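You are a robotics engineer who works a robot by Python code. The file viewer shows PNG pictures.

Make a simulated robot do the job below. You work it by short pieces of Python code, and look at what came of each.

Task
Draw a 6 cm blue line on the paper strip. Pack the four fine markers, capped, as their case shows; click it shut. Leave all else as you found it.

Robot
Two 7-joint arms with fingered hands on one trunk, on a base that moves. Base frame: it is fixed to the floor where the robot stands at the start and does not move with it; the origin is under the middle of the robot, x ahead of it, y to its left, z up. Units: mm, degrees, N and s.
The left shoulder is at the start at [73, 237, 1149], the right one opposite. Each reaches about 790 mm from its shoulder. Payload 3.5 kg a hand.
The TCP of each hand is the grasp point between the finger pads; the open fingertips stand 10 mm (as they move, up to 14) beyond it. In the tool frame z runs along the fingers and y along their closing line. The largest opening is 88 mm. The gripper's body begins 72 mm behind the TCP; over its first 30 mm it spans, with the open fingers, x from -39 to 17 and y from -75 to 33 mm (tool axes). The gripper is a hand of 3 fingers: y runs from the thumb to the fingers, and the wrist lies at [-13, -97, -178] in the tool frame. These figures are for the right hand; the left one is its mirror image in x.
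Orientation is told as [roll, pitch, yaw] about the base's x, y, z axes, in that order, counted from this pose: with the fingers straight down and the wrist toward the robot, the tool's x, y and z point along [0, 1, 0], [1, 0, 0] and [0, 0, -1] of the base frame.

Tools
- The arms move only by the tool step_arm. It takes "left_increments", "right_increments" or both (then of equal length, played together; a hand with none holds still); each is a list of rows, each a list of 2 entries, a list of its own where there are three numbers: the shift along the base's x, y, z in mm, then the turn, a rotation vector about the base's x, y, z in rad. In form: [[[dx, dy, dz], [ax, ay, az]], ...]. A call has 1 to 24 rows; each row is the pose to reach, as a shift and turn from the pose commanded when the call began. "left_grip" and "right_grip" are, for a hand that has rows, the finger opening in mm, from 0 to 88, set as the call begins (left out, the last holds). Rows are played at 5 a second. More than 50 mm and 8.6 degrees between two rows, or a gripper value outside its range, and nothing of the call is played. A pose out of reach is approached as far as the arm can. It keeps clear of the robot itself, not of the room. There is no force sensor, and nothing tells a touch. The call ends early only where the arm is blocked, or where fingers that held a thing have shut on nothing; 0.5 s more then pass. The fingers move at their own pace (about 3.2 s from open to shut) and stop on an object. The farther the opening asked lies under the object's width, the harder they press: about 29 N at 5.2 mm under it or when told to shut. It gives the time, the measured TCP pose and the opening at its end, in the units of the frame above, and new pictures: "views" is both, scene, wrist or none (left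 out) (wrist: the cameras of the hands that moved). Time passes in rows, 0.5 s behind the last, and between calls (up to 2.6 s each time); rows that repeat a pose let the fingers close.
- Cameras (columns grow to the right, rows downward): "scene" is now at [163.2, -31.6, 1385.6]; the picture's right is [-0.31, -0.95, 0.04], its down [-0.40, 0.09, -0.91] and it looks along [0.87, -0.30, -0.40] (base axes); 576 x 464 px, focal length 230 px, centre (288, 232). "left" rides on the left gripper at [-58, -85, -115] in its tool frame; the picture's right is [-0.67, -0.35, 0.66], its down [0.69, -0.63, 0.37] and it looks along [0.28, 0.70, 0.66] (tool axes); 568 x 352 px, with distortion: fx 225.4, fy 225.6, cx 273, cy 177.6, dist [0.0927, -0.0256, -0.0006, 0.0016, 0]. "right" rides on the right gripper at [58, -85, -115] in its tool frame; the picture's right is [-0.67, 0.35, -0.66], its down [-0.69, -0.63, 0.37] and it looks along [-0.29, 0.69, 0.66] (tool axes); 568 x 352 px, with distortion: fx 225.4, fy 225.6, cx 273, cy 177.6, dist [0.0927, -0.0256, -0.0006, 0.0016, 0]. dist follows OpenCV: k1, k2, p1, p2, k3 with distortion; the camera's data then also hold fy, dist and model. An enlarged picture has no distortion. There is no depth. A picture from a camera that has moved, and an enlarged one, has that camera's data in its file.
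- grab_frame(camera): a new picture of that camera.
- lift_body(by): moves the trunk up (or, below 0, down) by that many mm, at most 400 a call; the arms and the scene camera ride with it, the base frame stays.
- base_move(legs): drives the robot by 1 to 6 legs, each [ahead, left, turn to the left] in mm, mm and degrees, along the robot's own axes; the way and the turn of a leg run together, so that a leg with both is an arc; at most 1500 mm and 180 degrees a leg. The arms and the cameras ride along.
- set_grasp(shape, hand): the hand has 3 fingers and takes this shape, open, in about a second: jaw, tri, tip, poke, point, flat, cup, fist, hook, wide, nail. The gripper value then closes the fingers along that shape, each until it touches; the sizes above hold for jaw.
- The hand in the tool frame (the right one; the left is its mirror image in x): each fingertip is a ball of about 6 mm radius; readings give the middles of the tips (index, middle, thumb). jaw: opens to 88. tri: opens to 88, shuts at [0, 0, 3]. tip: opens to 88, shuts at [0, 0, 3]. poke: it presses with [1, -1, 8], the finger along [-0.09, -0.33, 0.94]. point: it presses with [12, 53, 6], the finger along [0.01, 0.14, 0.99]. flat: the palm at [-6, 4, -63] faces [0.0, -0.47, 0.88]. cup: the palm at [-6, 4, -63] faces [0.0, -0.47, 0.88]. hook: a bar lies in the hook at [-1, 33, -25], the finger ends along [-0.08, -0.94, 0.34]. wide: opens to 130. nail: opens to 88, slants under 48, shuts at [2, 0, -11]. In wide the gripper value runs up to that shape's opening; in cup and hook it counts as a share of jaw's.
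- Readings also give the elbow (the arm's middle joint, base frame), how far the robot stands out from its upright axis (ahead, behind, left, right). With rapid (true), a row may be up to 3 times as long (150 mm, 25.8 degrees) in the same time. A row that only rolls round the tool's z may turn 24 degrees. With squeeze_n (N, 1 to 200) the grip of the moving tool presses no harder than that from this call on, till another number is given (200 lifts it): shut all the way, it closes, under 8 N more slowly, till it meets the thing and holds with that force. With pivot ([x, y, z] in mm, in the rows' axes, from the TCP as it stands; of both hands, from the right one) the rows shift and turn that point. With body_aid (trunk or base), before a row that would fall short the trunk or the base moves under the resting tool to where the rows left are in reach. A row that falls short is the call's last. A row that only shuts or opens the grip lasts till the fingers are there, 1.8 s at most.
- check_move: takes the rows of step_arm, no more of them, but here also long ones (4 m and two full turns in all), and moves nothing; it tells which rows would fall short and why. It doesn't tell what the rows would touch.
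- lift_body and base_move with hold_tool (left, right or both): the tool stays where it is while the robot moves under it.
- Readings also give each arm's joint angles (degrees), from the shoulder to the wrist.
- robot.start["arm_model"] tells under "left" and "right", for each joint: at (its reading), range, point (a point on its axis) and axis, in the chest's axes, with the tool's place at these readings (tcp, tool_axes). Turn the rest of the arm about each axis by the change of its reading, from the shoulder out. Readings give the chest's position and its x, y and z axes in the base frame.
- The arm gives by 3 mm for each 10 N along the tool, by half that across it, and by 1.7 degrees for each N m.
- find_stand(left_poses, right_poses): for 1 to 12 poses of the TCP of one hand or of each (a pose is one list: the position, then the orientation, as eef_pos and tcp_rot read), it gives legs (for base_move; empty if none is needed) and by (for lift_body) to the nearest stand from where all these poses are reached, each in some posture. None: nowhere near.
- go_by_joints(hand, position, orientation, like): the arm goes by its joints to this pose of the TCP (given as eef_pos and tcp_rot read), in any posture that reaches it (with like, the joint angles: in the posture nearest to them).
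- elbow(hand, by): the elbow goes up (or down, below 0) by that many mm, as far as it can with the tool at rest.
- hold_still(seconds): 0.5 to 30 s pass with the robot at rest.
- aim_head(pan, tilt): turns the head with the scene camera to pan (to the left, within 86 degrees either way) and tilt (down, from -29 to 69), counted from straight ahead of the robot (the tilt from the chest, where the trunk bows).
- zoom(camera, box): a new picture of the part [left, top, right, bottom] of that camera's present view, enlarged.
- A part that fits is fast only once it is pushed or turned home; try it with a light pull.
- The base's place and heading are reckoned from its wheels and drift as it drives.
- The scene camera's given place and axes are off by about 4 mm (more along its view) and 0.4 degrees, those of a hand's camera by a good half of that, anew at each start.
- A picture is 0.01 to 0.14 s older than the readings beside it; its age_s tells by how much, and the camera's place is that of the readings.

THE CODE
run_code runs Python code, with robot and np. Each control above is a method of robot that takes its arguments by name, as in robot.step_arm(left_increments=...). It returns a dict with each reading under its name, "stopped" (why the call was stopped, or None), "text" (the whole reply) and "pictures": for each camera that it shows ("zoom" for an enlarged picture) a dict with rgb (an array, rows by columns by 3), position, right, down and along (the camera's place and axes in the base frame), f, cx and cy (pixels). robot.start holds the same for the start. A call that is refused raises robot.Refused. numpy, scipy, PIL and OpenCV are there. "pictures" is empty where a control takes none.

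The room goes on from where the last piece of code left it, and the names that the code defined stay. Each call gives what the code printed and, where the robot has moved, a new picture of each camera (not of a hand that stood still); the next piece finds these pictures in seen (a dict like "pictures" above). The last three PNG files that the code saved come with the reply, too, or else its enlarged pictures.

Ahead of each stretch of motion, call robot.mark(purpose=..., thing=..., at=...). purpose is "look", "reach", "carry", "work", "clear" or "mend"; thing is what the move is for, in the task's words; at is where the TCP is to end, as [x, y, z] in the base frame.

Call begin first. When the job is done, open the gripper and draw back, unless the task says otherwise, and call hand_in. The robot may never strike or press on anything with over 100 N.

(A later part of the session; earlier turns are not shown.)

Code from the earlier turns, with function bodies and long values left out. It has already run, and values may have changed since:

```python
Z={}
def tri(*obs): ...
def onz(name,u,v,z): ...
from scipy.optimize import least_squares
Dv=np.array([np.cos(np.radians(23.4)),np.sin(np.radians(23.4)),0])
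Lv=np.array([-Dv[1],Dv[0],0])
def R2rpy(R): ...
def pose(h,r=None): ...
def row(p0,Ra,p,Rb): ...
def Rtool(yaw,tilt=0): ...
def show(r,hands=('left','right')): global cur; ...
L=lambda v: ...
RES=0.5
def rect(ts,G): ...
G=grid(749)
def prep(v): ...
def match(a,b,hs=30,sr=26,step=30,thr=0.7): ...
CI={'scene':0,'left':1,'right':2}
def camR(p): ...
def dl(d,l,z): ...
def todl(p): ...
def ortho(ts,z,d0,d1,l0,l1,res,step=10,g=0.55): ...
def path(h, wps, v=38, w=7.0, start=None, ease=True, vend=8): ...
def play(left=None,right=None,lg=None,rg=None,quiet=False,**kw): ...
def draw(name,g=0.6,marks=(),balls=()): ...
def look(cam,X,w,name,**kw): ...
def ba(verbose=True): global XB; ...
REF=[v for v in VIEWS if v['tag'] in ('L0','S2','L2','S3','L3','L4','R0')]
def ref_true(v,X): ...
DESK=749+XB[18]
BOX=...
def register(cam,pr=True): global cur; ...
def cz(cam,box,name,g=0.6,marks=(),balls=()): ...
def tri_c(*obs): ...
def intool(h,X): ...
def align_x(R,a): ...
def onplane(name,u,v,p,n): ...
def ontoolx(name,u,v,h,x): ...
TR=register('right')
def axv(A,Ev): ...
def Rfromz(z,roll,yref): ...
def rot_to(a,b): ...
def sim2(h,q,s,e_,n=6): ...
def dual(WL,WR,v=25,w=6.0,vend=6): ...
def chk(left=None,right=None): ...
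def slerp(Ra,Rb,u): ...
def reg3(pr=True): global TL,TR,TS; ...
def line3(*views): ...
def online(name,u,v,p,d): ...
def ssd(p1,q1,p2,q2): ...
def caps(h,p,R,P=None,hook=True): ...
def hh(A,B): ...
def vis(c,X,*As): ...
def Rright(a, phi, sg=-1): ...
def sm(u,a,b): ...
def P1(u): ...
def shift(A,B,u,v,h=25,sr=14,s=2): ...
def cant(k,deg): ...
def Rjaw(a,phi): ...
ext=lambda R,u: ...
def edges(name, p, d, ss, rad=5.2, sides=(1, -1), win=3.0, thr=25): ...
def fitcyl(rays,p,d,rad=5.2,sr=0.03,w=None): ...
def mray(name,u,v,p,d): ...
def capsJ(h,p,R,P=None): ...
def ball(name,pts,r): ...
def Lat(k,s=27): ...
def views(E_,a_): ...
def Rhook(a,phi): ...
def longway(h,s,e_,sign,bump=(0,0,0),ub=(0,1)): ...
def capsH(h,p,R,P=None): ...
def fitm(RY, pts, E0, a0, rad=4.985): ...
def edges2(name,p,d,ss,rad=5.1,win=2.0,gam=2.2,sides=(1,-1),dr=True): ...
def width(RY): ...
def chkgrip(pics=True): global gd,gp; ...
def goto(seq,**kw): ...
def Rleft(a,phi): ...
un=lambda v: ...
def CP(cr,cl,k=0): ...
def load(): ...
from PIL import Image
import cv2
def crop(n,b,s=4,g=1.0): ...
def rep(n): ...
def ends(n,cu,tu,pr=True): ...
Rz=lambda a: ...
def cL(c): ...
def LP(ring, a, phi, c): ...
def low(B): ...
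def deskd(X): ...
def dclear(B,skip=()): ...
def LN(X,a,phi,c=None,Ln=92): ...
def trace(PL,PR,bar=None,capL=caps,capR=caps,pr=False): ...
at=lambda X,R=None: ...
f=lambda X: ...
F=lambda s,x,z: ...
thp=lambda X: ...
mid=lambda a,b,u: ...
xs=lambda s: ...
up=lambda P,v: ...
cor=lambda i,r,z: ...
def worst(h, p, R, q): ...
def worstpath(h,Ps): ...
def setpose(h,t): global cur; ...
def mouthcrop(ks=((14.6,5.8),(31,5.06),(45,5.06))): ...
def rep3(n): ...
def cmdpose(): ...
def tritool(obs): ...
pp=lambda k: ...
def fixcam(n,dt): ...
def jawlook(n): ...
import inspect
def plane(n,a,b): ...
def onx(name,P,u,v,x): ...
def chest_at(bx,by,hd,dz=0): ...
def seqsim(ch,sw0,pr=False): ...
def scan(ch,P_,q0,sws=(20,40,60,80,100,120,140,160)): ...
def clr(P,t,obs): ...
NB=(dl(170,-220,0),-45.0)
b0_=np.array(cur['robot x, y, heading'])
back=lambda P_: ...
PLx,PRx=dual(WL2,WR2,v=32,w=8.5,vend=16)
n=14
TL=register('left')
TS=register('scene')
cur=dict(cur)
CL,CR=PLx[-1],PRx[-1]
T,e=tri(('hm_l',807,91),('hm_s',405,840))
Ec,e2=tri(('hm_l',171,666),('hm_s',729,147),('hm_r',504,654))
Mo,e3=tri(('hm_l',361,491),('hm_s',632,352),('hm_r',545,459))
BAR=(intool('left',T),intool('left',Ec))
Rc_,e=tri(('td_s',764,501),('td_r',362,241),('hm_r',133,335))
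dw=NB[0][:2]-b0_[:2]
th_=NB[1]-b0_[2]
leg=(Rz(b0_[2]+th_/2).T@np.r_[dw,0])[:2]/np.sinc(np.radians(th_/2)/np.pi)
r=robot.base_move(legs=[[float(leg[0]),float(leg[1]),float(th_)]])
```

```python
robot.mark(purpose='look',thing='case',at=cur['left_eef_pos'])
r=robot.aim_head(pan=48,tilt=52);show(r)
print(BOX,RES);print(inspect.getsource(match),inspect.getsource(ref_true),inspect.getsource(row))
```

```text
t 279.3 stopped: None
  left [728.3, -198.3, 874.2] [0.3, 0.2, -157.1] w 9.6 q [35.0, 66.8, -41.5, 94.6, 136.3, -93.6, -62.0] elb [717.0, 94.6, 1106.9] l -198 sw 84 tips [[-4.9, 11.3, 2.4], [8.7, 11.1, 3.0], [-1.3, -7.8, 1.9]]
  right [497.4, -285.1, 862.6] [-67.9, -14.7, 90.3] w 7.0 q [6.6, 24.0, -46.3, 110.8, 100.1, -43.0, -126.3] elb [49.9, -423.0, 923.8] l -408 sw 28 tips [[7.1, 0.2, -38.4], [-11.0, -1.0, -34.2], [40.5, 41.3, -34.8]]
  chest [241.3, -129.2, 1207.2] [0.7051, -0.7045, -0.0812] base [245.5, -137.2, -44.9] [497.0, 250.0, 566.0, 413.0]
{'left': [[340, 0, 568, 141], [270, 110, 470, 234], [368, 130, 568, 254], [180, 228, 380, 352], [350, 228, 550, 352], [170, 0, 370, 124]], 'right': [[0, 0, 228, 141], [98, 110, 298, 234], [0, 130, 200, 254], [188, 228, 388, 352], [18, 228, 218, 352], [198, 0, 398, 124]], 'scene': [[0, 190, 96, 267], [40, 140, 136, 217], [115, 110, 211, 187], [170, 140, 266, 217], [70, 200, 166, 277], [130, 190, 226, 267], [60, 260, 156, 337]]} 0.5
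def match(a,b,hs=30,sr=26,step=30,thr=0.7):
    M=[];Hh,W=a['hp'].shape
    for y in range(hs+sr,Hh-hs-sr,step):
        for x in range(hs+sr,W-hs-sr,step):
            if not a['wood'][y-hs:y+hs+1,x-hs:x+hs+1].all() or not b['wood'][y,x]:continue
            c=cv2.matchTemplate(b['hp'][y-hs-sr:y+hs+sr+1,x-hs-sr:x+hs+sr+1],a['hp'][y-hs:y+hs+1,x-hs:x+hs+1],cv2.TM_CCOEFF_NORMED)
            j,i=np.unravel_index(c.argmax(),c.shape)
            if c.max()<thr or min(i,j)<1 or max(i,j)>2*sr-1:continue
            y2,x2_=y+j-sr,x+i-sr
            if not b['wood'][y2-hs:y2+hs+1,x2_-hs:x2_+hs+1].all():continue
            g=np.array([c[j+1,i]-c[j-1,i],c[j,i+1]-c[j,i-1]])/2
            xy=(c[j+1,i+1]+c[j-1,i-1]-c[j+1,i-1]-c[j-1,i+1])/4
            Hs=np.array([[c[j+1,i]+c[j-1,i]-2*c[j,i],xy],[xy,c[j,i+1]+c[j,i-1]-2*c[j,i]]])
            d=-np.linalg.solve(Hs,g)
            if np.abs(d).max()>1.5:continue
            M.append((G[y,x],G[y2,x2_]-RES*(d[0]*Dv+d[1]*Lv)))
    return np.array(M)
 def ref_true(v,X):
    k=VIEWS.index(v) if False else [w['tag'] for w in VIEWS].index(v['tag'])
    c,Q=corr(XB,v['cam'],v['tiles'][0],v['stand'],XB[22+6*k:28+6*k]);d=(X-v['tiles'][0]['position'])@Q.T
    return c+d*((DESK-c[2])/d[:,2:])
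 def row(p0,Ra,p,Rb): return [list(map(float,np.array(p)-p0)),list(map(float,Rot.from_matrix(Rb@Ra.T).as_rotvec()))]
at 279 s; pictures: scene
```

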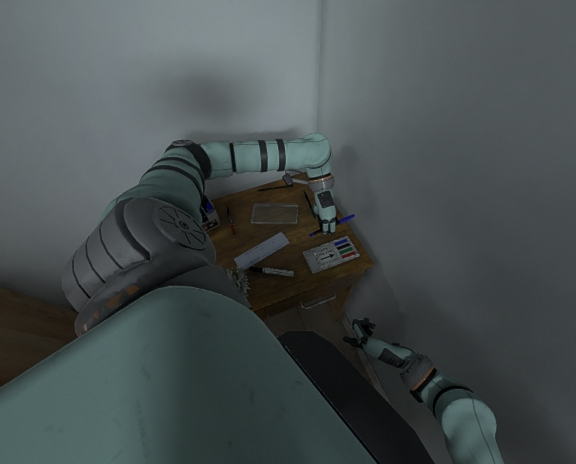

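```python
BOX['scene']=[[210,180,306,257],[280,170,376,247],[215,235,311,312],[285,225,381,302]]
SB=np.zeros(3);OB=np.array([245.5,-137.3,0.])
def corr(x,cam,p,stand,e=None):
    A=camR(p);m=x[6*CI[cam]:6*CI[cam]+6]
    c=np.array(p['position'])+A@m[:3];Q=cv2.Rodrigues(A@np.radians(m[3:]))[0]
    if e is not None:c=c+e[:3];Q=cv2.Rodrigues(np.radians(e[3:]))[0]@Q
    if stand==0:
        B=cv2.Rodrigues(np.array([0,0,np.radians(x[21])]))[0];o=np.array([192,20,0.]);c=B@(c-o)+o+np.array([x[19],x[20],0]);Q=B@Q
    if stand==2:
        B=Rz(SB[2]);c=B@(c-OB)+OB+np.array([SB[0],SB[1],0]);Q=B@Q
    return c,Q
def getm(cam,sr=20):
    ps=[robot.zoom(camera=cam,box=b)['pictures']['zoom'] for b in BOX[cam]]
    v=dict(tiles=ps);v['rect'],v['mask']=rect(ps,G);prep(v);A=[];Bm=[]
    for w in REF:
        M=match(w,v,hs=24,step=20,sr=sr)
        if len(M):A.append(ref_true(w,M[:,0]));Bm.append(M[:,1])
    return ps,(np.vstack(A) if A else None),(np.vstack(Bm) if A else None)
def standfit():
    global SB
    MM={c:getm(c,40) for c in ('scene','left')};print({c:len(m[1]) for c,m in MM.items()});sig=np.array([.9,.9,.9,.1,.1,.1])
    def f(x):
        global SB
        SB=x[:3];o=[]
        for i,(cam,(ps,A,Bm)) in enumerate(MM.items()):
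            e=x[3+6*i:9+6*i];c,Q=corr(XB,cam,ps[0],2,e);d=(Bm-ps[0]['position'])@Q.T;o+=[((c+d*((DESK-c[2])/d[:,2:]))-A)[:,:2].ravel()/0.4,e/sig]
        return np.concatenate(o)
    o=least_squares(f,np.zeros(15),loss='soft_l1');SB=o.x[:3].copy();print(o.x,np.median(np.abs(o.fun)))
standfit()
```

```text
{'scene': 1391, 'left': 459}
[-0.16 -0.87  0.01  0.62 -0.34  0.13  0.02 -0.01 -0.03 -0.62  0.34 -0.79  0.05 -0.04 -0.  ] 0.10957348793295907
at 283 s; pictures: 2988_zoom.png, 2989_zoom.png, 2990_zoom.png
```

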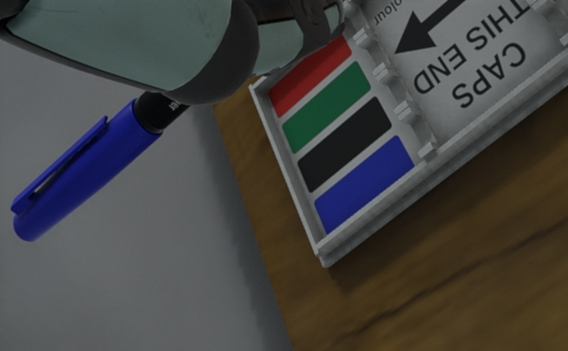

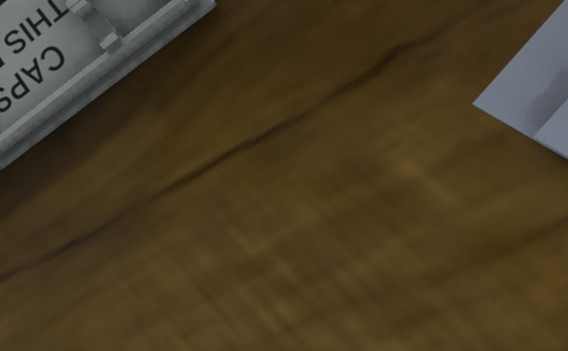

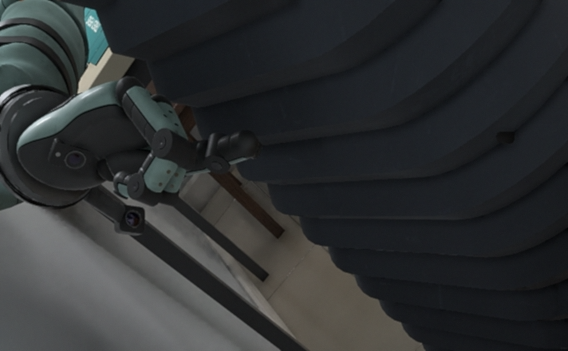

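```python
reg3()
cz('left',[265,165,425,264],'cs_l1');cz('left',[255,225,415,324],'cs_l2');cz('scene',[285,220,381,297],'cs_s')
ims=[ortho([Z['cs_l1'],Z['cs_l2']],763.3,610,515,-408,-582,0.14),ortho([Z['cs_s']],763.3,610,515,-408,-582,0.14)]
Image.fromarray(ims[0]).save('o1.png');Image.fromarray(ims[1]).save('o2.png')
look('right',dl(560,-495,765),240,'cs_r',g=0.5);
```

```text
left reg n 493 e [-0.73 -0.26 -0.9   0.02 -0.02  0.02] res 0.05
  tcp [ 726.46 -197.33  873.89] dl [ 588.34 -469.61  873.89] [   0.44    0.04 -157.23]
right no match
scene reg n 1519 e [ 0.45 -1.23  0.14  0.02 -0.01 -0.02] res 0.05
at 291 s; pictures: o1.png, o2.png, cs_r.png
```

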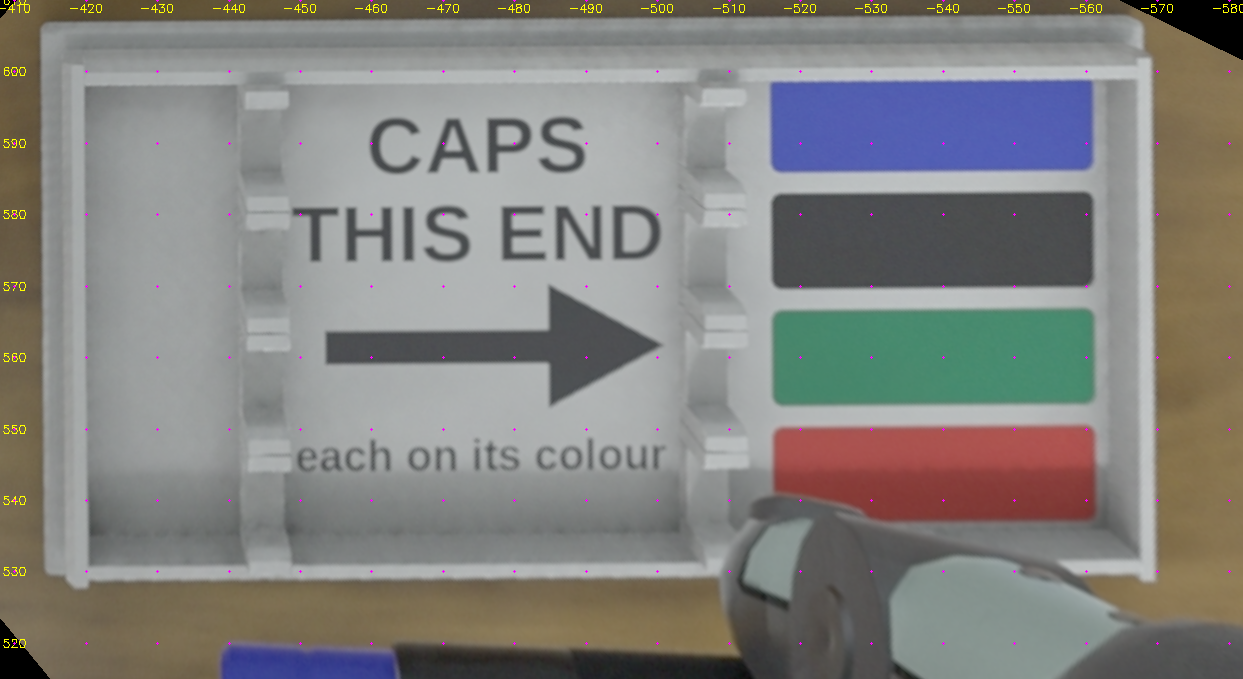

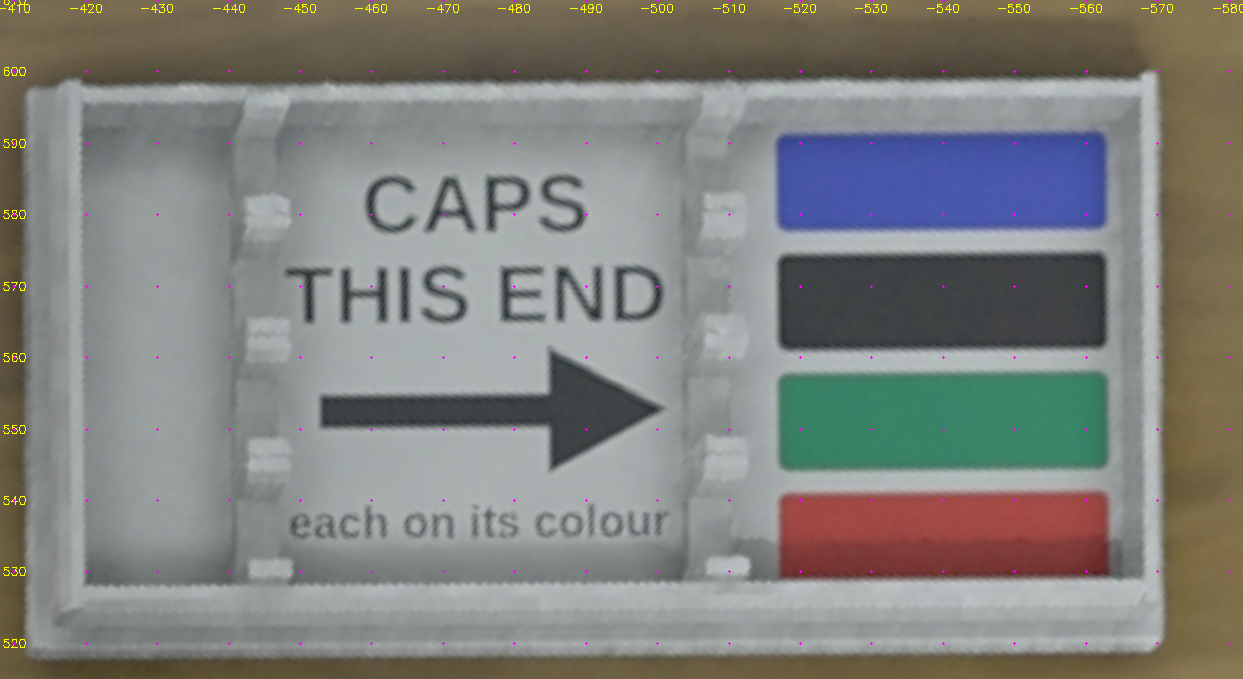

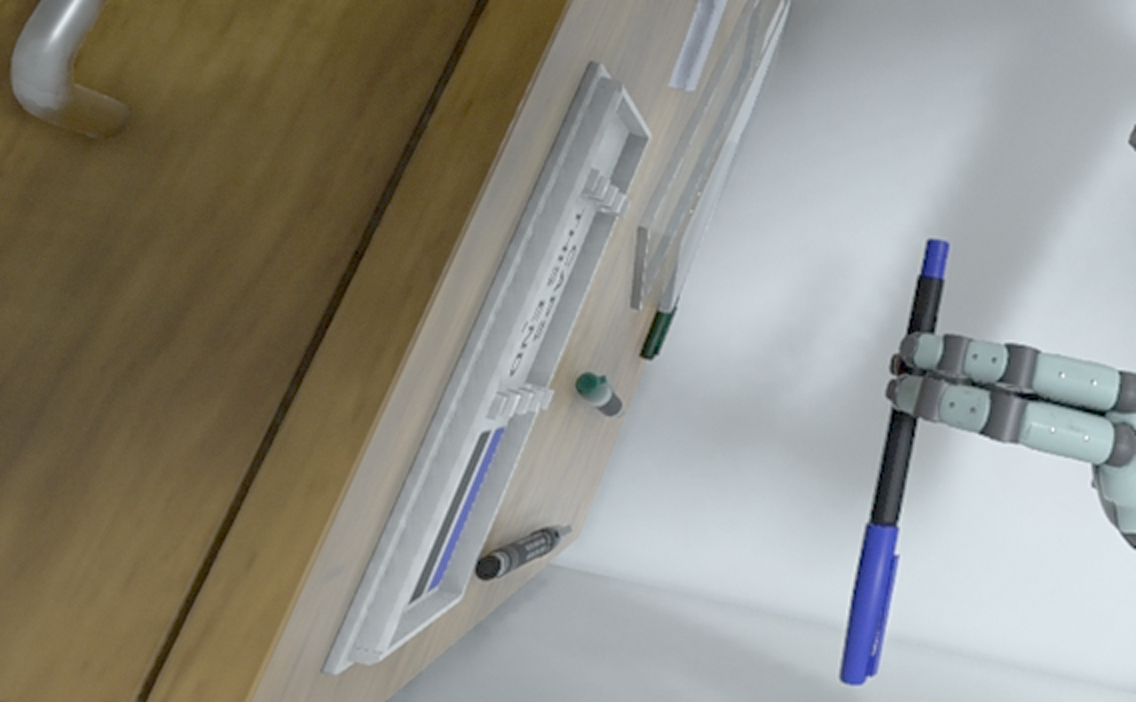

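```python
SLOT=dict(blue=588.9,black=572.1,green=555.1,red=538.2);LC_=-494.4;CAX=un(-Lv+Dv*0.0063)
def placepose(bar,col,z,R0_):
    a=un(bar[1]-bar[0]);R=rot_to(R0_@a,CAX)@R0_
    return dl(SLOT[col],LC_,z)-R@((bar[0]+bar[1])/2),R
PP_=placepose(BAR,'blue',766.8,Rtool(-156.6,10));print(todl(PP_[0]),R2rpy(PP_[1]),[todl(PP_[0]+PP_[1]@np.array(t)) for t in cur['left_fingertips']])
PLx=path('left',[up(PP_,(0,0,35)),up(PP_,(0,0,10))],v=24,vend=6)
trace(PLx,[],capL=capsJ,capR=capsH);worstpath('left',PLx[::2])
if chk(PLx):
    robot.mark(purpose='carry',thing='blue marker',at=L(PP_[0]))
    play(left=PLx);TL=register('left');TS=register('scene')
    M_=dl(SLOT['blue'],LC_,775)
    mk_=[pose('left')[0]+pose('left')[1]@b for b in BAR]
    cz('left',[150,155,410,316],'pb_l',g=0.45,marks=mk_);look('scene',M_,80,'pb_s',g=0.45,marks=mk_);look('right',M_,230,'pb_r',g=0.5,marks=mk_);print([todl(m) for m in mk_])
```

```text
[ 590.25 -467.21  769.02] [  -6.37    9.77 -160.05] [array([ 579.75, -461.43,  765.29]), array([ 579.5 , -474.89,  763.25]), array([ 598.31, -466.19,  768.63])]
7 rows; min [mL mR flowers hh bar deskL deskR elbR sw] [29.0, 34.0, 152.0, 183.0, 0.0, 11.0, 174.0, -408.0, 82.0] end [ 36.  55. -50.  84. 120. -93. -61.] [   7.   24.  -46.  110.  101.  -43. -127.]
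left [(84, 65, -93, (50, 36)), (83, 61, -94, (42, 35)), (83, 57, -93, (16, 23)), (82, 55, -92, (13, 22))]
['every row is in reach']
t 295.2 stopped: None
  left [729.3, -197.2, 778.8] [-6.6, 9.7, -160.0] w 9.0 q [36.5, 55.6, -49.9, 83.7, 119.9, -93.3, -61.3] elb [708.2, 50.2, 1063.7] l -235 sw 82 tips [[-4.8, 11.2, 3.5], [8.7, 11.1, 3.0], [-1.7, -7.4, 3.0]]
  chest [241.3, -129.3, 1207.2] [0.705, -0.7045, -0.0812] base [245.5, -137.2, -44.9] [508.0, 250.0, 531.0, 413.0]
["left joints allow a turn about the tool's z of: [180.0, -210.0]"]
left reg n 409 e [-0.93 -1.25  0.17  0.    0.07 -0.1 ] res 0.05
  tcp [ 728.41 -195.71  778.19] dl [ 590.77 -468.9   778.19] [  -6.58    9.79 -160.15]
scene reg n 1281 e [ 0.47 -1.2   0.15  0.02 -0.01 -0.02] res 0.04
[array([ 589.02, -425.15,  776.12]), array([ 589.78, -567.02,  775.61])]
at 300 s; pictures: scene, left, pb_l.png, pb_s.png, pb_r.png
```

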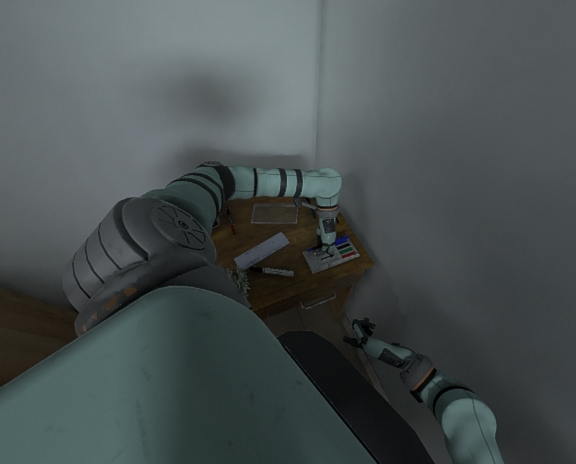

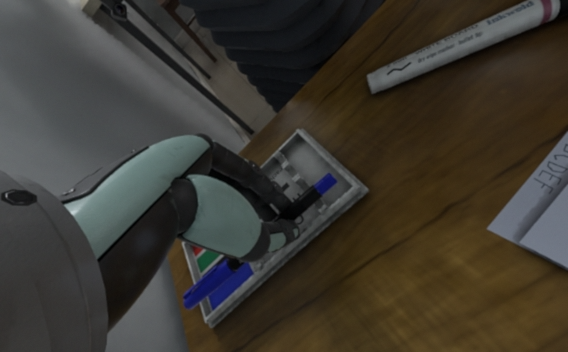

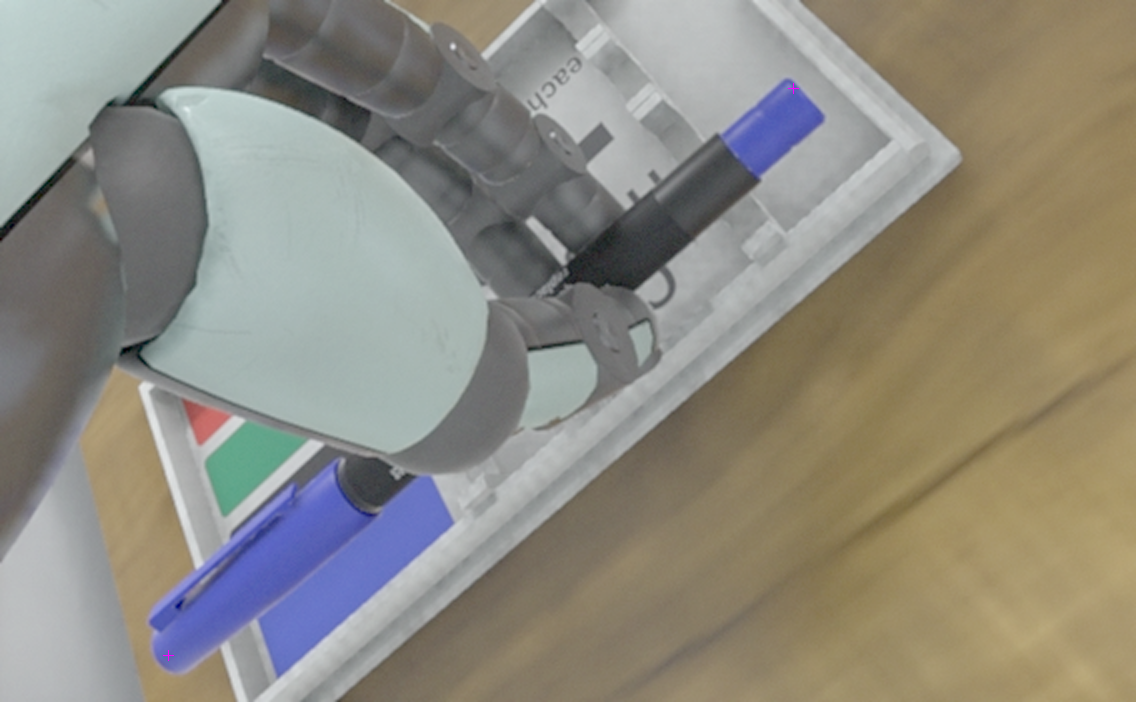

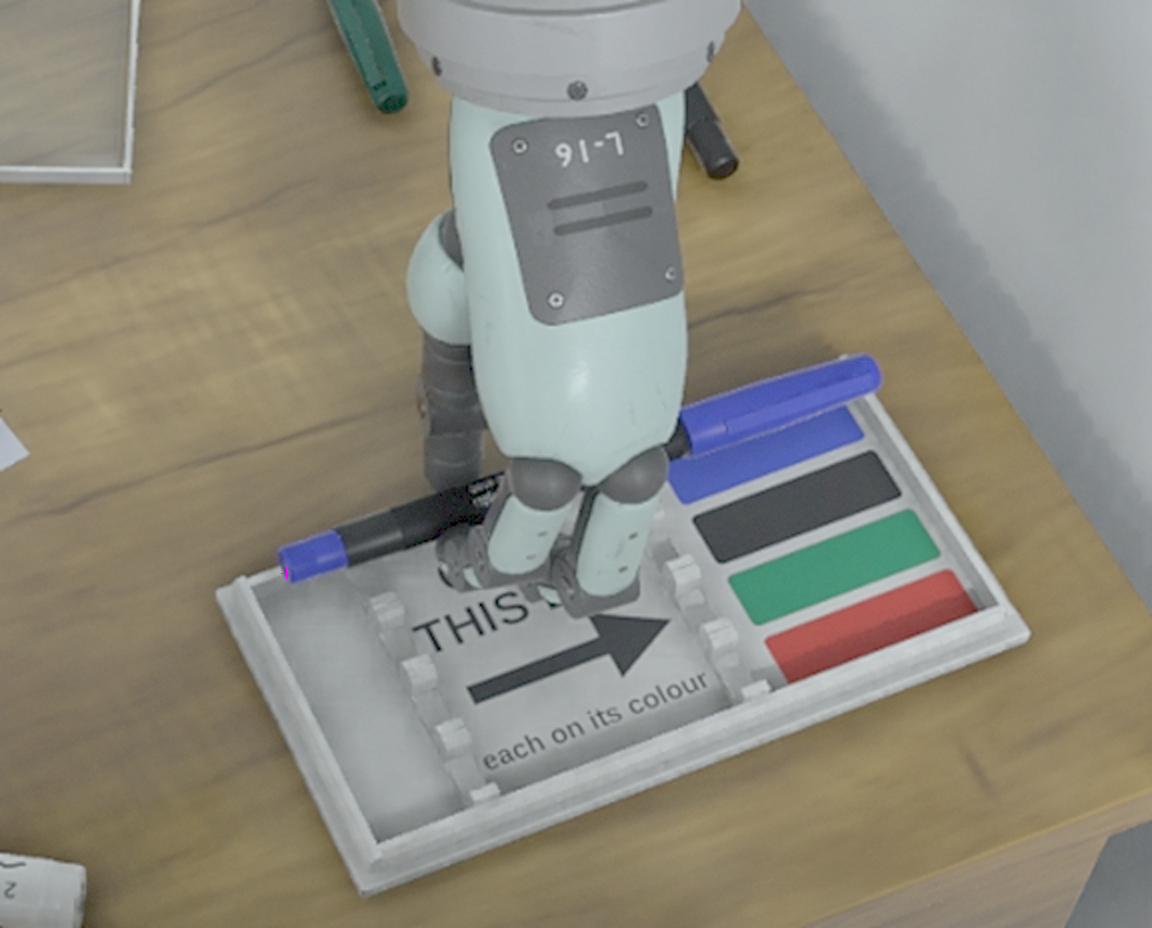

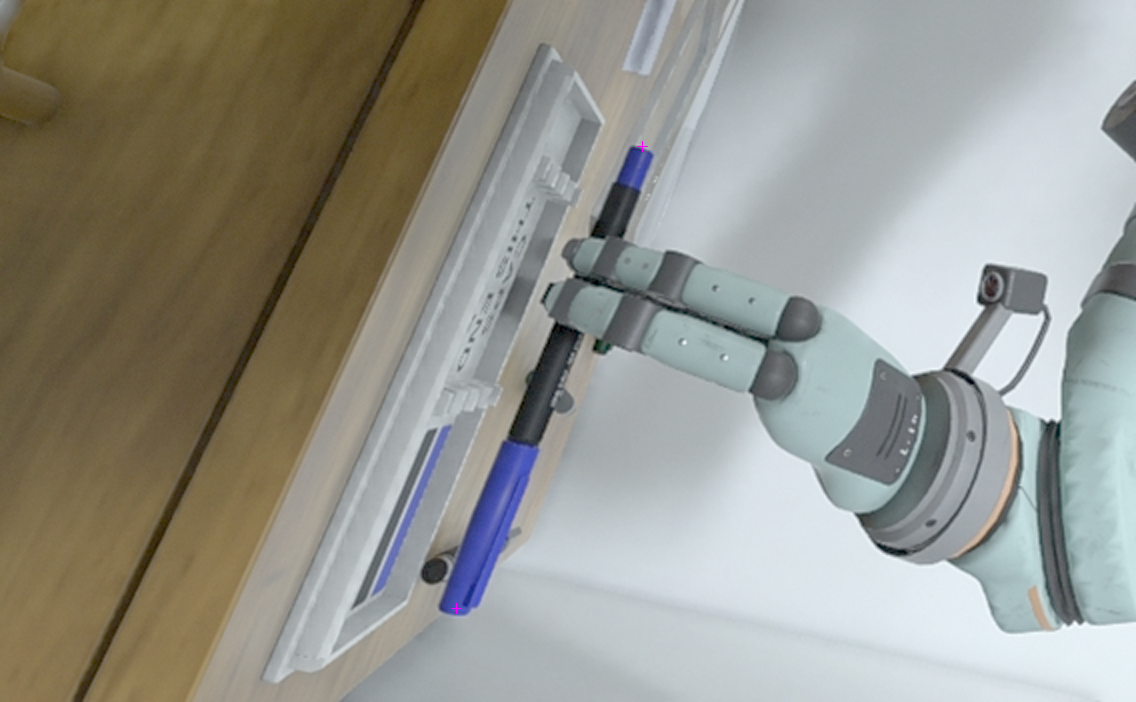

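```python
T,e=tri(('pb_l',808,96),('pb_s',283,565));Ec,e2=tri(('pb_l',170,652),('pb_s',875,372));print(todl(T),todl(Ec),e,e2,np.linalg.norm(T-Ec))
T,e=tri(('pb_l',808,96),('pb_s',283,565),('pb_r',642,150));Ec,e2=tri(('pb_l',170,652),('pb_s',875,372),('pb_r',454,610));print(todl(T),todl(Ec),e,e2,np.linalg.norm(T-Ec))
BAR=(intool('left',T),intool('left',Ec));print(BAR)
PP_=placepose(BAR,'blue',767,pose('left')[1]);print(todl(PP_[0])-todl(pose('left')[0]),R2rpy(PP_[1]),[todl(PP_[0]+PP_[1]@np.array(t)) for t in cur['left_fingertips']])
```

```text
[ 591.29 -424.85  776.09] [ 588.06 -569.07  772.89] [0.41 0.41] [0.2 0.2] 144.29888211012687
[ 591.39 -425.26  776.1 ] [ 588.08 -567.68  774.73] [0.8  0.17 0.81] [0.83 1.12 0.83] 142.47104491206144
(array([-43.12,   2.41,   6.69]), array([98.57, -2.79, -7.35]))
[-1.65  2.12 -8.68] [  -6.02    9.82 -158.36] [array([ 578.76, -461.32,  764.67]), array([ 578.6 , -474.8 ,  763.78]), array([ 596.95, -465.02,  768.01])]
at 300 s; pictures: none, as the robot has not moved
```

```python
PP_=up(PP_,Lv*0.3)
play(left=[up(mid(pose('left'),PP_,0.7),(0,0,2)),up(PP_,(0,0,1.5)),PP_]);setpose('left',PP_[0])
look('right',M_,230,'pc_r0',g=0.5)
robot.mark(purpose='clear',thing='blue marker',at=L(PP_[0]))
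r=robot.step_arm(left_increments=[[[0,0,0],[0,0,0]]],left_grip=22,squeeze_n=200);show(r,['left'])
cz('left',[150,155,410,316],'pc_l',g=0.45);look('scene',M_,80,'pc_s',g=0.45);look('right',M_,230,'pc_r',g=0.5);
```

```text
t 302.4 stopped: None
  left [726.9, -194.2, 770.1] [-6.1, 9.8, -158.2] w 9.1 q [35.0, 55.4, -49.4, 83.9, 118.2, -90.9, -61.4] elb [705.8, 55.1, 1064.1] l -230 sw 82 tips [[-4.8, 11.2, 3.5], [9.3, 10.5, 2.5], [-0.1, -7.8, 2.4]]
  chest [241.3, -129.4, 1207.2] [0.7051, -0.7045, -0.0813] base [245.5, -137.2, -44.9] [501.0, 250.0, 531.0, 413.0]
["left joints allow a turn about the tool's z of: [180.0, -200.0]"]
t 303.9 stopped: None
  left [727.0, -194.1, 770.2] [-6.1, 9.8, -158.2] w 21.7 q [35.0, 55.5, -49.4, 84.0, 118.2, -90.9, -61.4] elb [705.8, 55.1, 1064.1] l -230 sw 82 tips [[-5.1, 17.4, 4.6], [8.9, 16.0, 2.9], [-0.6, -17.2, 2.1]]
  chest [241.2, -129.3, 1207.2] [0.7051, -0.7045, -0.0812] base [245.5, -137.2, -44.9] [501.0, 250.0, 532.0, 413.0]
["left joints allow a turn about the tool's z of: [180.0, -200.0]"]
at 305 s; pictures: scene, left, pc_l.png, pc_s.png, pc_r.png
```

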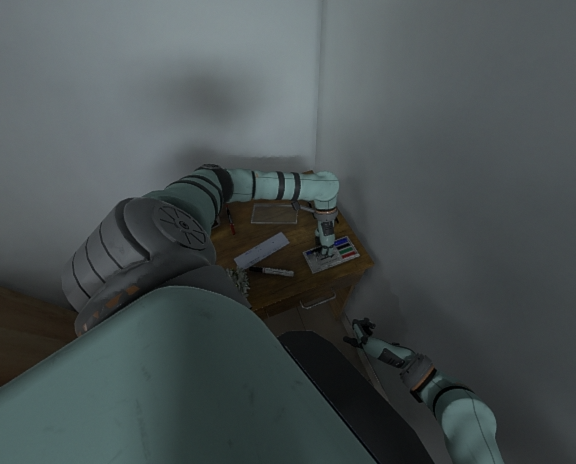

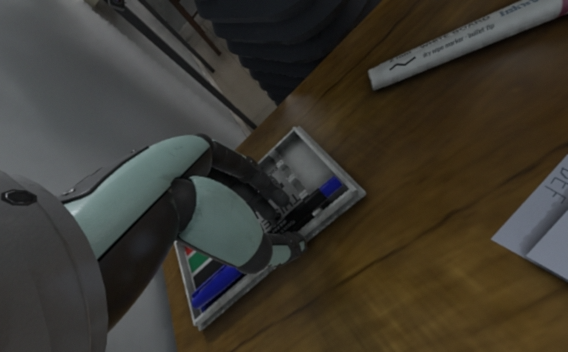

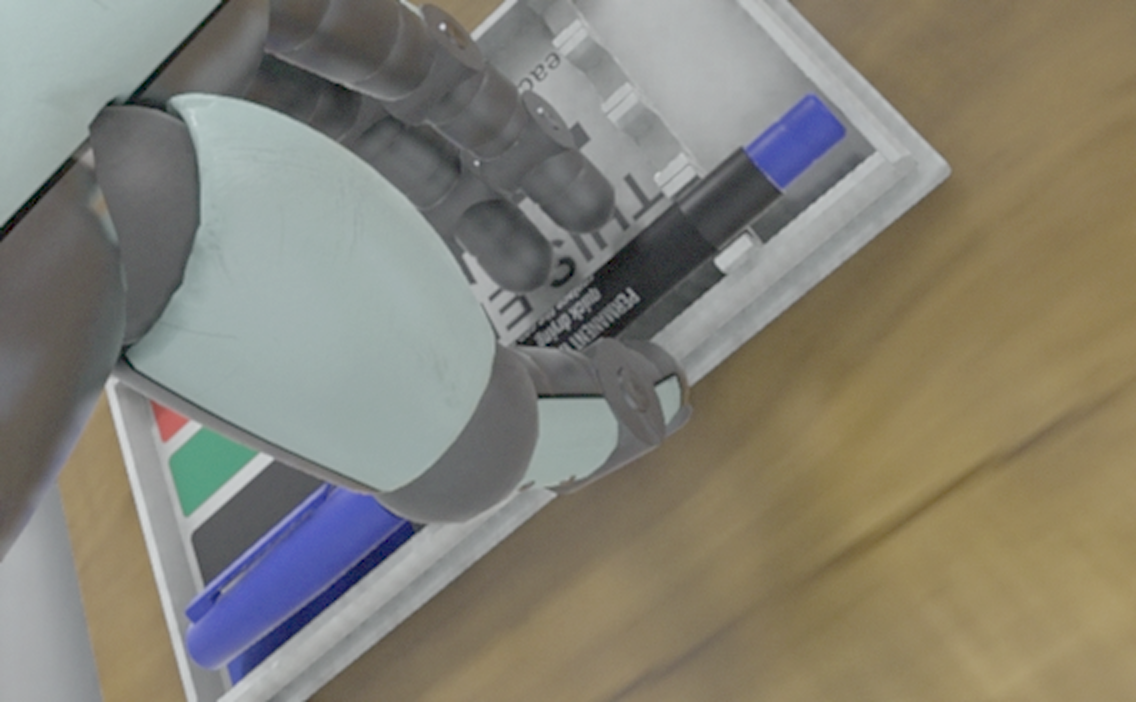

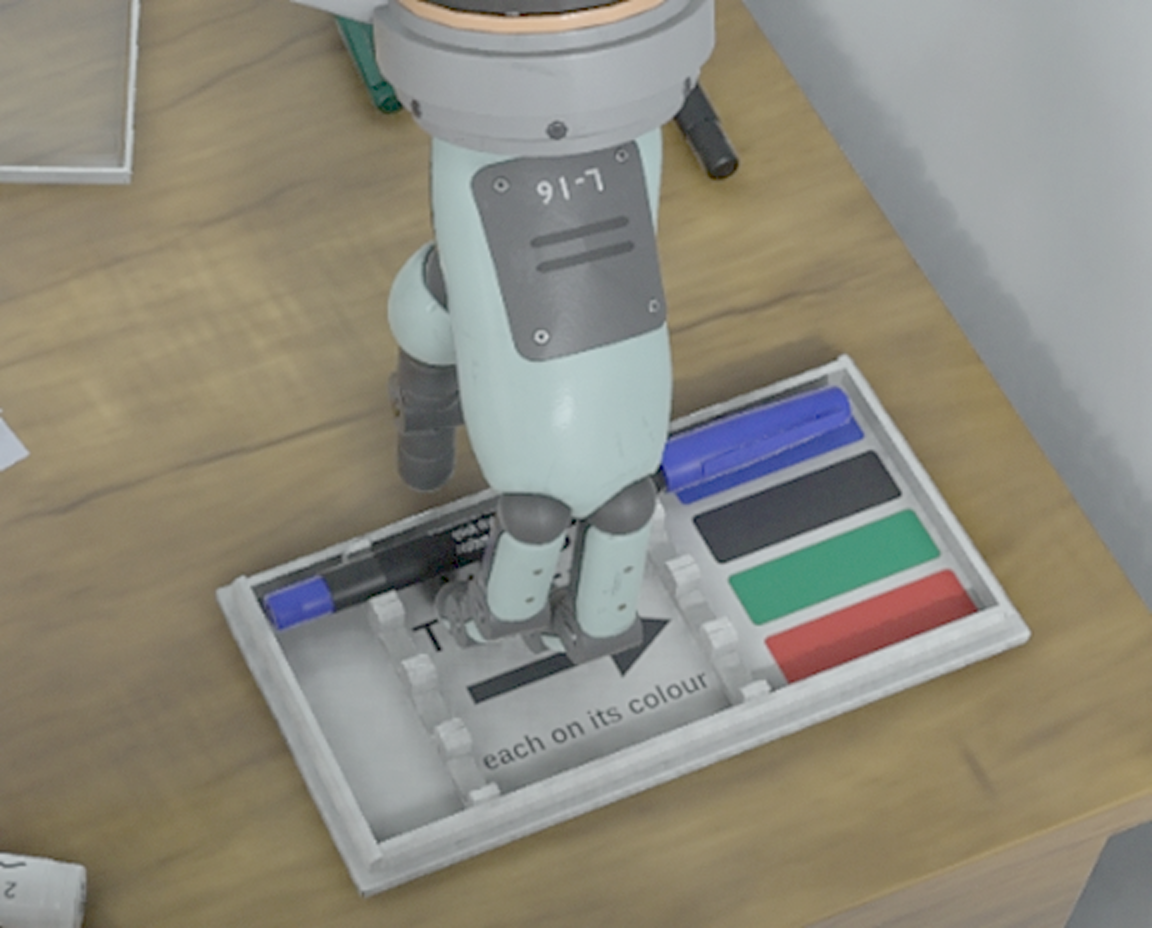

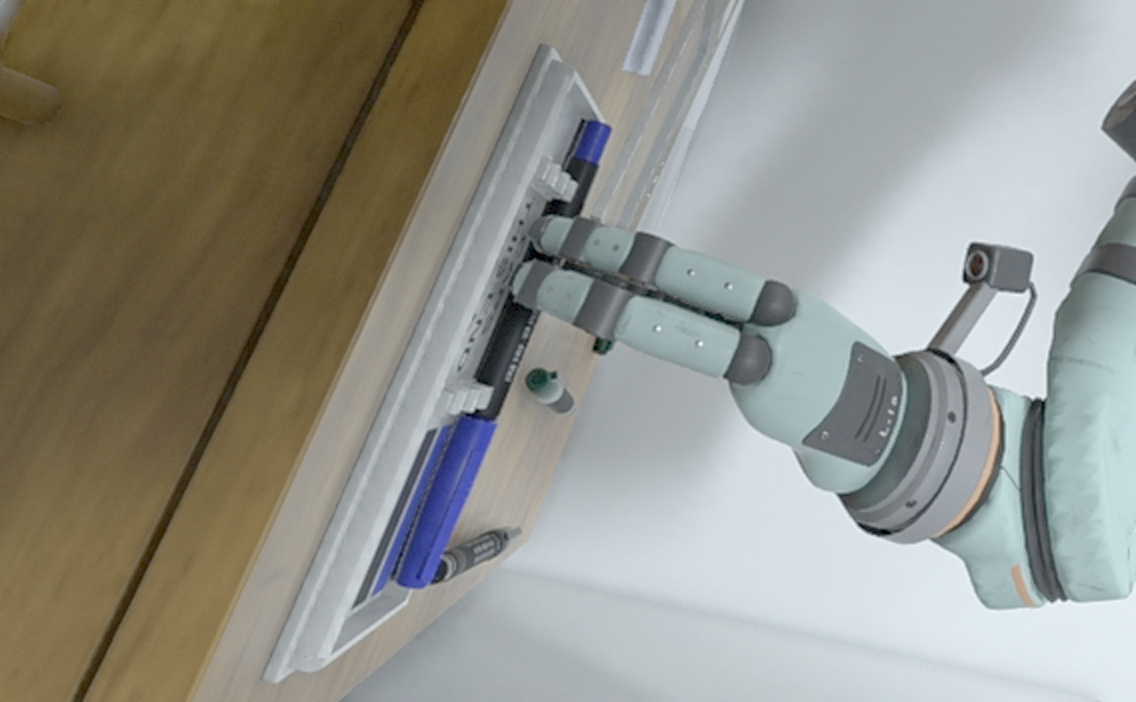

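```python
TL=register('left');TS=register('scene');cz('left',[150,155,410,316],'pc_l',g=0.45);look('scene',M_,80,'pc_s',g=0.45)
T,e=tri(('pc_l',829,113),('pc_s',268,613),('pc_r',597,124));Ec,e2=tri(('pc_l',206,650),('pc_s',843,404),('pc_r',412,584));print(todl(T),todl(Ec),e,e2,np.linalg.norm(T-Ec))
print('black',todl(onz('case_s1',413,239,754.7)),todl(onz('case_s1',47,83,755.4)))
Image.fromarray(np.rot90(ortho([Z['case_s1']],755,815,655,-555,-605,0.14),0)).save('o1.png')
Image.fromarray(ortho(TL,761.3,610,570,-408,-582,0.14)).save('o2.png')
look('scene',dl(760,-540,755),96,'bk_s');
```

```text
left reg n 371 e [-1.01 -0.4   1.05 -0.01 -0.01  0.04] res 0.05
  tcp [ 725.65 -193.46  770.  ] dl [ 589.14 -465.74  770.  ] [  -6.      9.89 -158.25]
scene reg n 1238 e [ 0.39 -0.94  0.2   0.01 -0.01 -0.03] res 0.04
[ 588.67 -421.64  760.82] [ 589.5  -563.31  761.44] [0.74 0.97 1.04] [0.36 0.44 0.33] 141.67786796673857
black [ 663.72 -573.55  754.7 ] [ 805.62 -580.36  755.4 ]
at 312 s; pictures: o1.png, o2.png, bk_s.png
```

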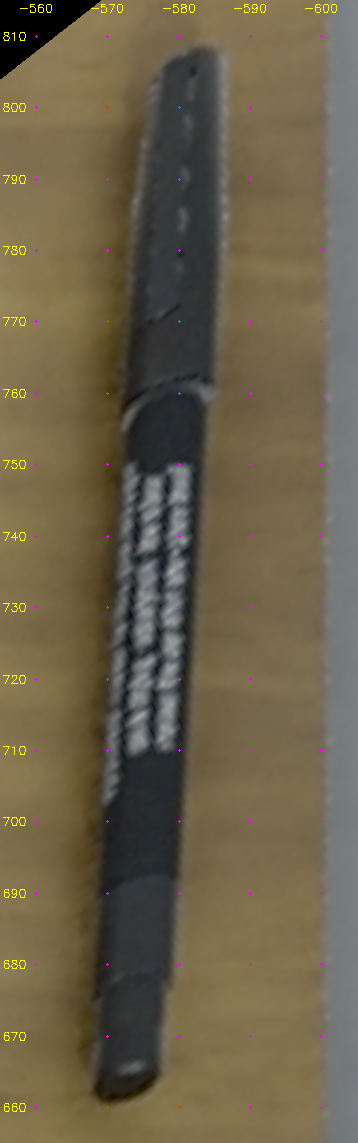

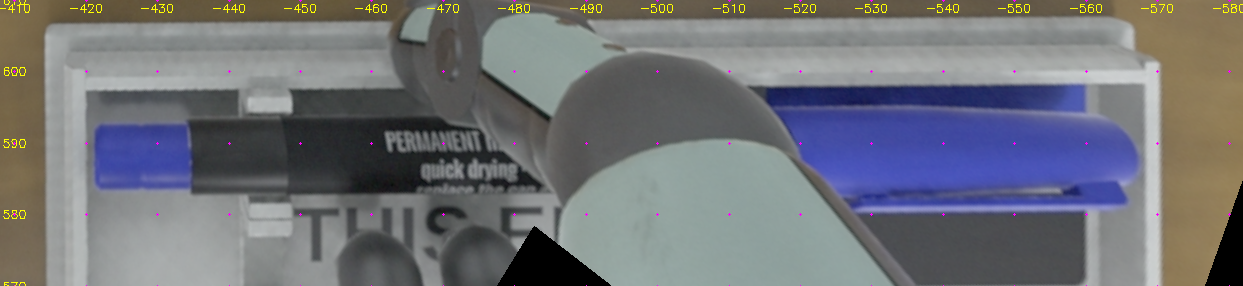

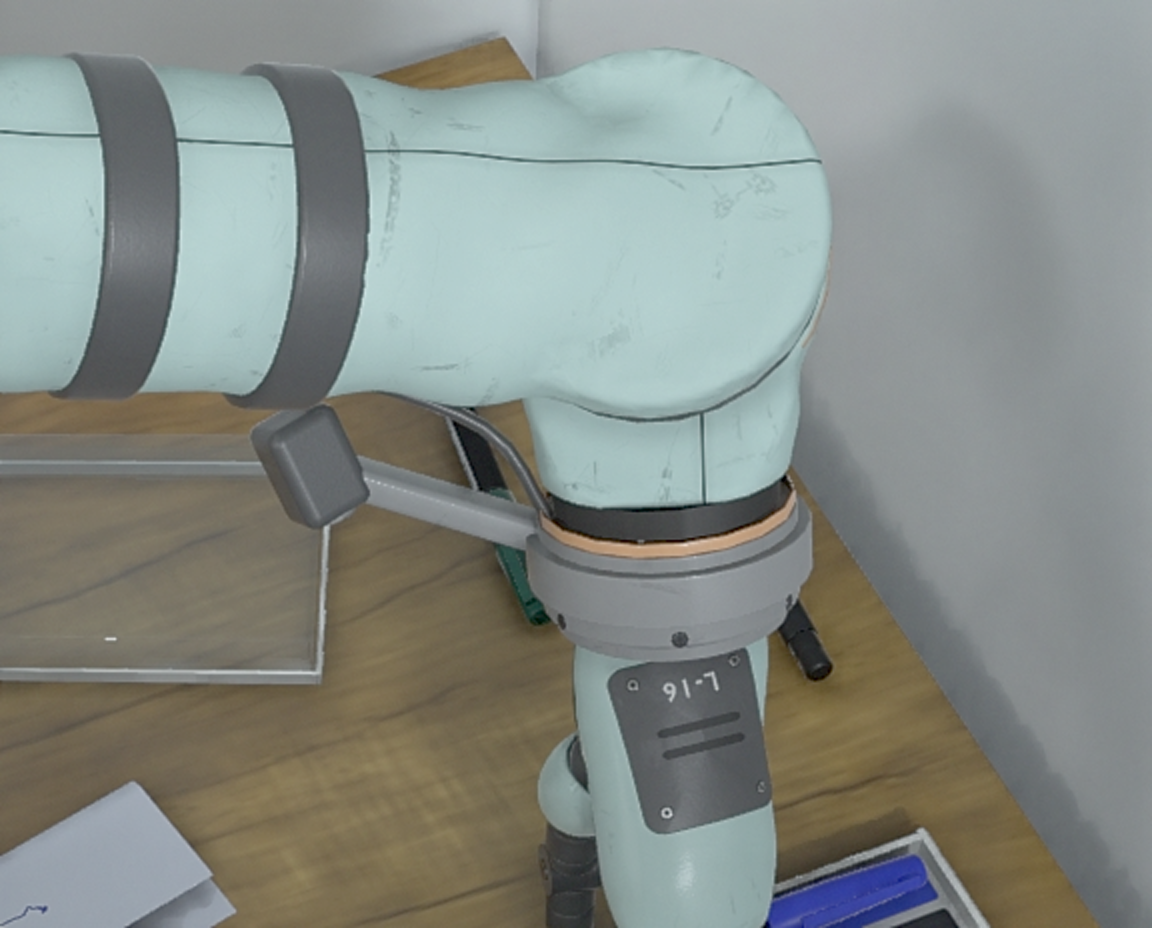

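```python
P0=pose('left');P1_=(P0[0]+dl(12,0,42),Rtool(-148,3))
PLx=path('left',[up(P0,(0,0,18)),P1_],v=22,vend=14)
robot.mark(purpose='clear',thing='blue marker',at=L(P1_[0]))
play(left=PLx);r=robot.set_grasp(shape='nail',hand='left');show(r,['left']);setpose('left',P1_[0])
def pickpose(X,yaw,tilt=0,z=742.8):
    R=Rtool(yaw,tilt);return np.r_[X[:2],z-DESK+DESK+11.5]-R@np.array([-2,-2,-11.5]),R
PK=pickpose(dl(736,-577.2,0),-69.7);print(todl(PK[0]))
PLx=path('left',[(dl(700,-520,805),Rtool(-95)),up(PK,dl(0,20,32))],v=30,w=8,vend=10)
trace(PLx,[],capL=capsJ,capR=capsH);worstpath('left',PLx[::2])
if chk(PLx):
    robot.mark(purpose='reach',thing='black marker',at=L(PK[0]))
    play(left=PLx,lg=22);TL=register('left');TS=register('scene')
    cz('left',[150,140,450,326],'ka_l',g=0.45);look('scene',PK[0]+[0,0,50],96,'ka_s',g=0.45);look('right',PK[0]+[0,0,60],200,'ka_r',g=0.5);
```

```text
t 313.4 stopped: None
  left [739.0, -187.5, 812.7] [0.1, 3.1, -148.0] w 22.2 q [28.9, 63.0, -41.0, 90.0, 125.1, -83.9, -63.5] elb [704.2, 95.5, 1080.9] l -192 sw 84 tips [[-5.1, 17.4, 4.6], [9.0, 16.4, 3.2], [-0.6, -17.2, 2.1]]
  chest [241.2, -129.1, 1207.2] [0.705, -0.7045, -0.0811] base [245.5, -137.2, -44.9] [480.0, 250.0, 560.0, 413.0]
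["left joints allow a turn about the tool's z of: [180.0, -200.0]"]
t 314.3 stopped: None
  left [737.0, -187.3, 813.0] [0.1, 3.1, -148.0] w 77.6 q [28.9, 63.0, -41.0, 90.3, 125.0, -83.9, -63.4] elb [704.2, 95.5, 1080.9] l -192 sw 84 tips [[0.8, 47.8, 2.3], [8.1, -3.2, -35.6], [-0.3, -48.6, 1.9]]
  chest [241.2, -129.1, 1207.2] [0.7051, -0.7045, -0.0811] base [245.5, -137.2, -44.9] [480.0, 250.0, 560.0, 413.0]
[ 737.89 -579.31  742.8 ]
12 rows; min [mL mR flowers hh bar deskL deskR elbR sw] [39.0, 34.0, 116.0, 205.0, 0.0, 8.0, 174.0, -408.0, 83.0] end [ 32.  58. -42.  68.  94. -40. -15.] [   7.   24.  -46.  110.  101.  -43. -127.]
left [(83, 62, -82, (4, 11)), (83, 62, -76, (8, 11)), (84, 62, -67, (14, 12)), (84, 62, -58, (20, 12)), (84, 60, -48, (25, 12)), (84, 58, -41, (31, 12))]
['every row is in reach']
t 317.6 stopped: None
  left [899.5, -221.6, 776.0] [0.0, -0.1, -70.0] w 21.3 q [30.9, 57.8, -40.3, 69.2, 93.9, -40.8, -15.2] elb [699.7, 74.1, 1062.4] l -210 sw 83 tips [[-2.3, 17.3, -10.5], [7.0, -2.1, -39.6], [-0.3, -16.7, -10.9]]
  chest [241.5, -129.2, 1207.2] [0.7051, -0.7045, -0.0813] base [245.5, -137.2, -44.9] [574.0, 250.0, 544.0, 413.0]
["left joints allow a turn about the tool's z of: [50.0, 0.0]"]
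left reg n 207 e [-0.34 -0.53  0.17 -0.04  0.05  0.14] res 0.06
  tcp [ 898.22 -220.72  775.89] dl [ 736.69 -559.3   775.89] [  0.04  -0.12 -69.97]
scene reg n 1740 e [ 0.38 -1.27  0.14  0.02 -0.01 -0.01] res 0.04
at 322 s; pictures: scene, left, ka_l.png, ka_s.png, ka_r.png
```

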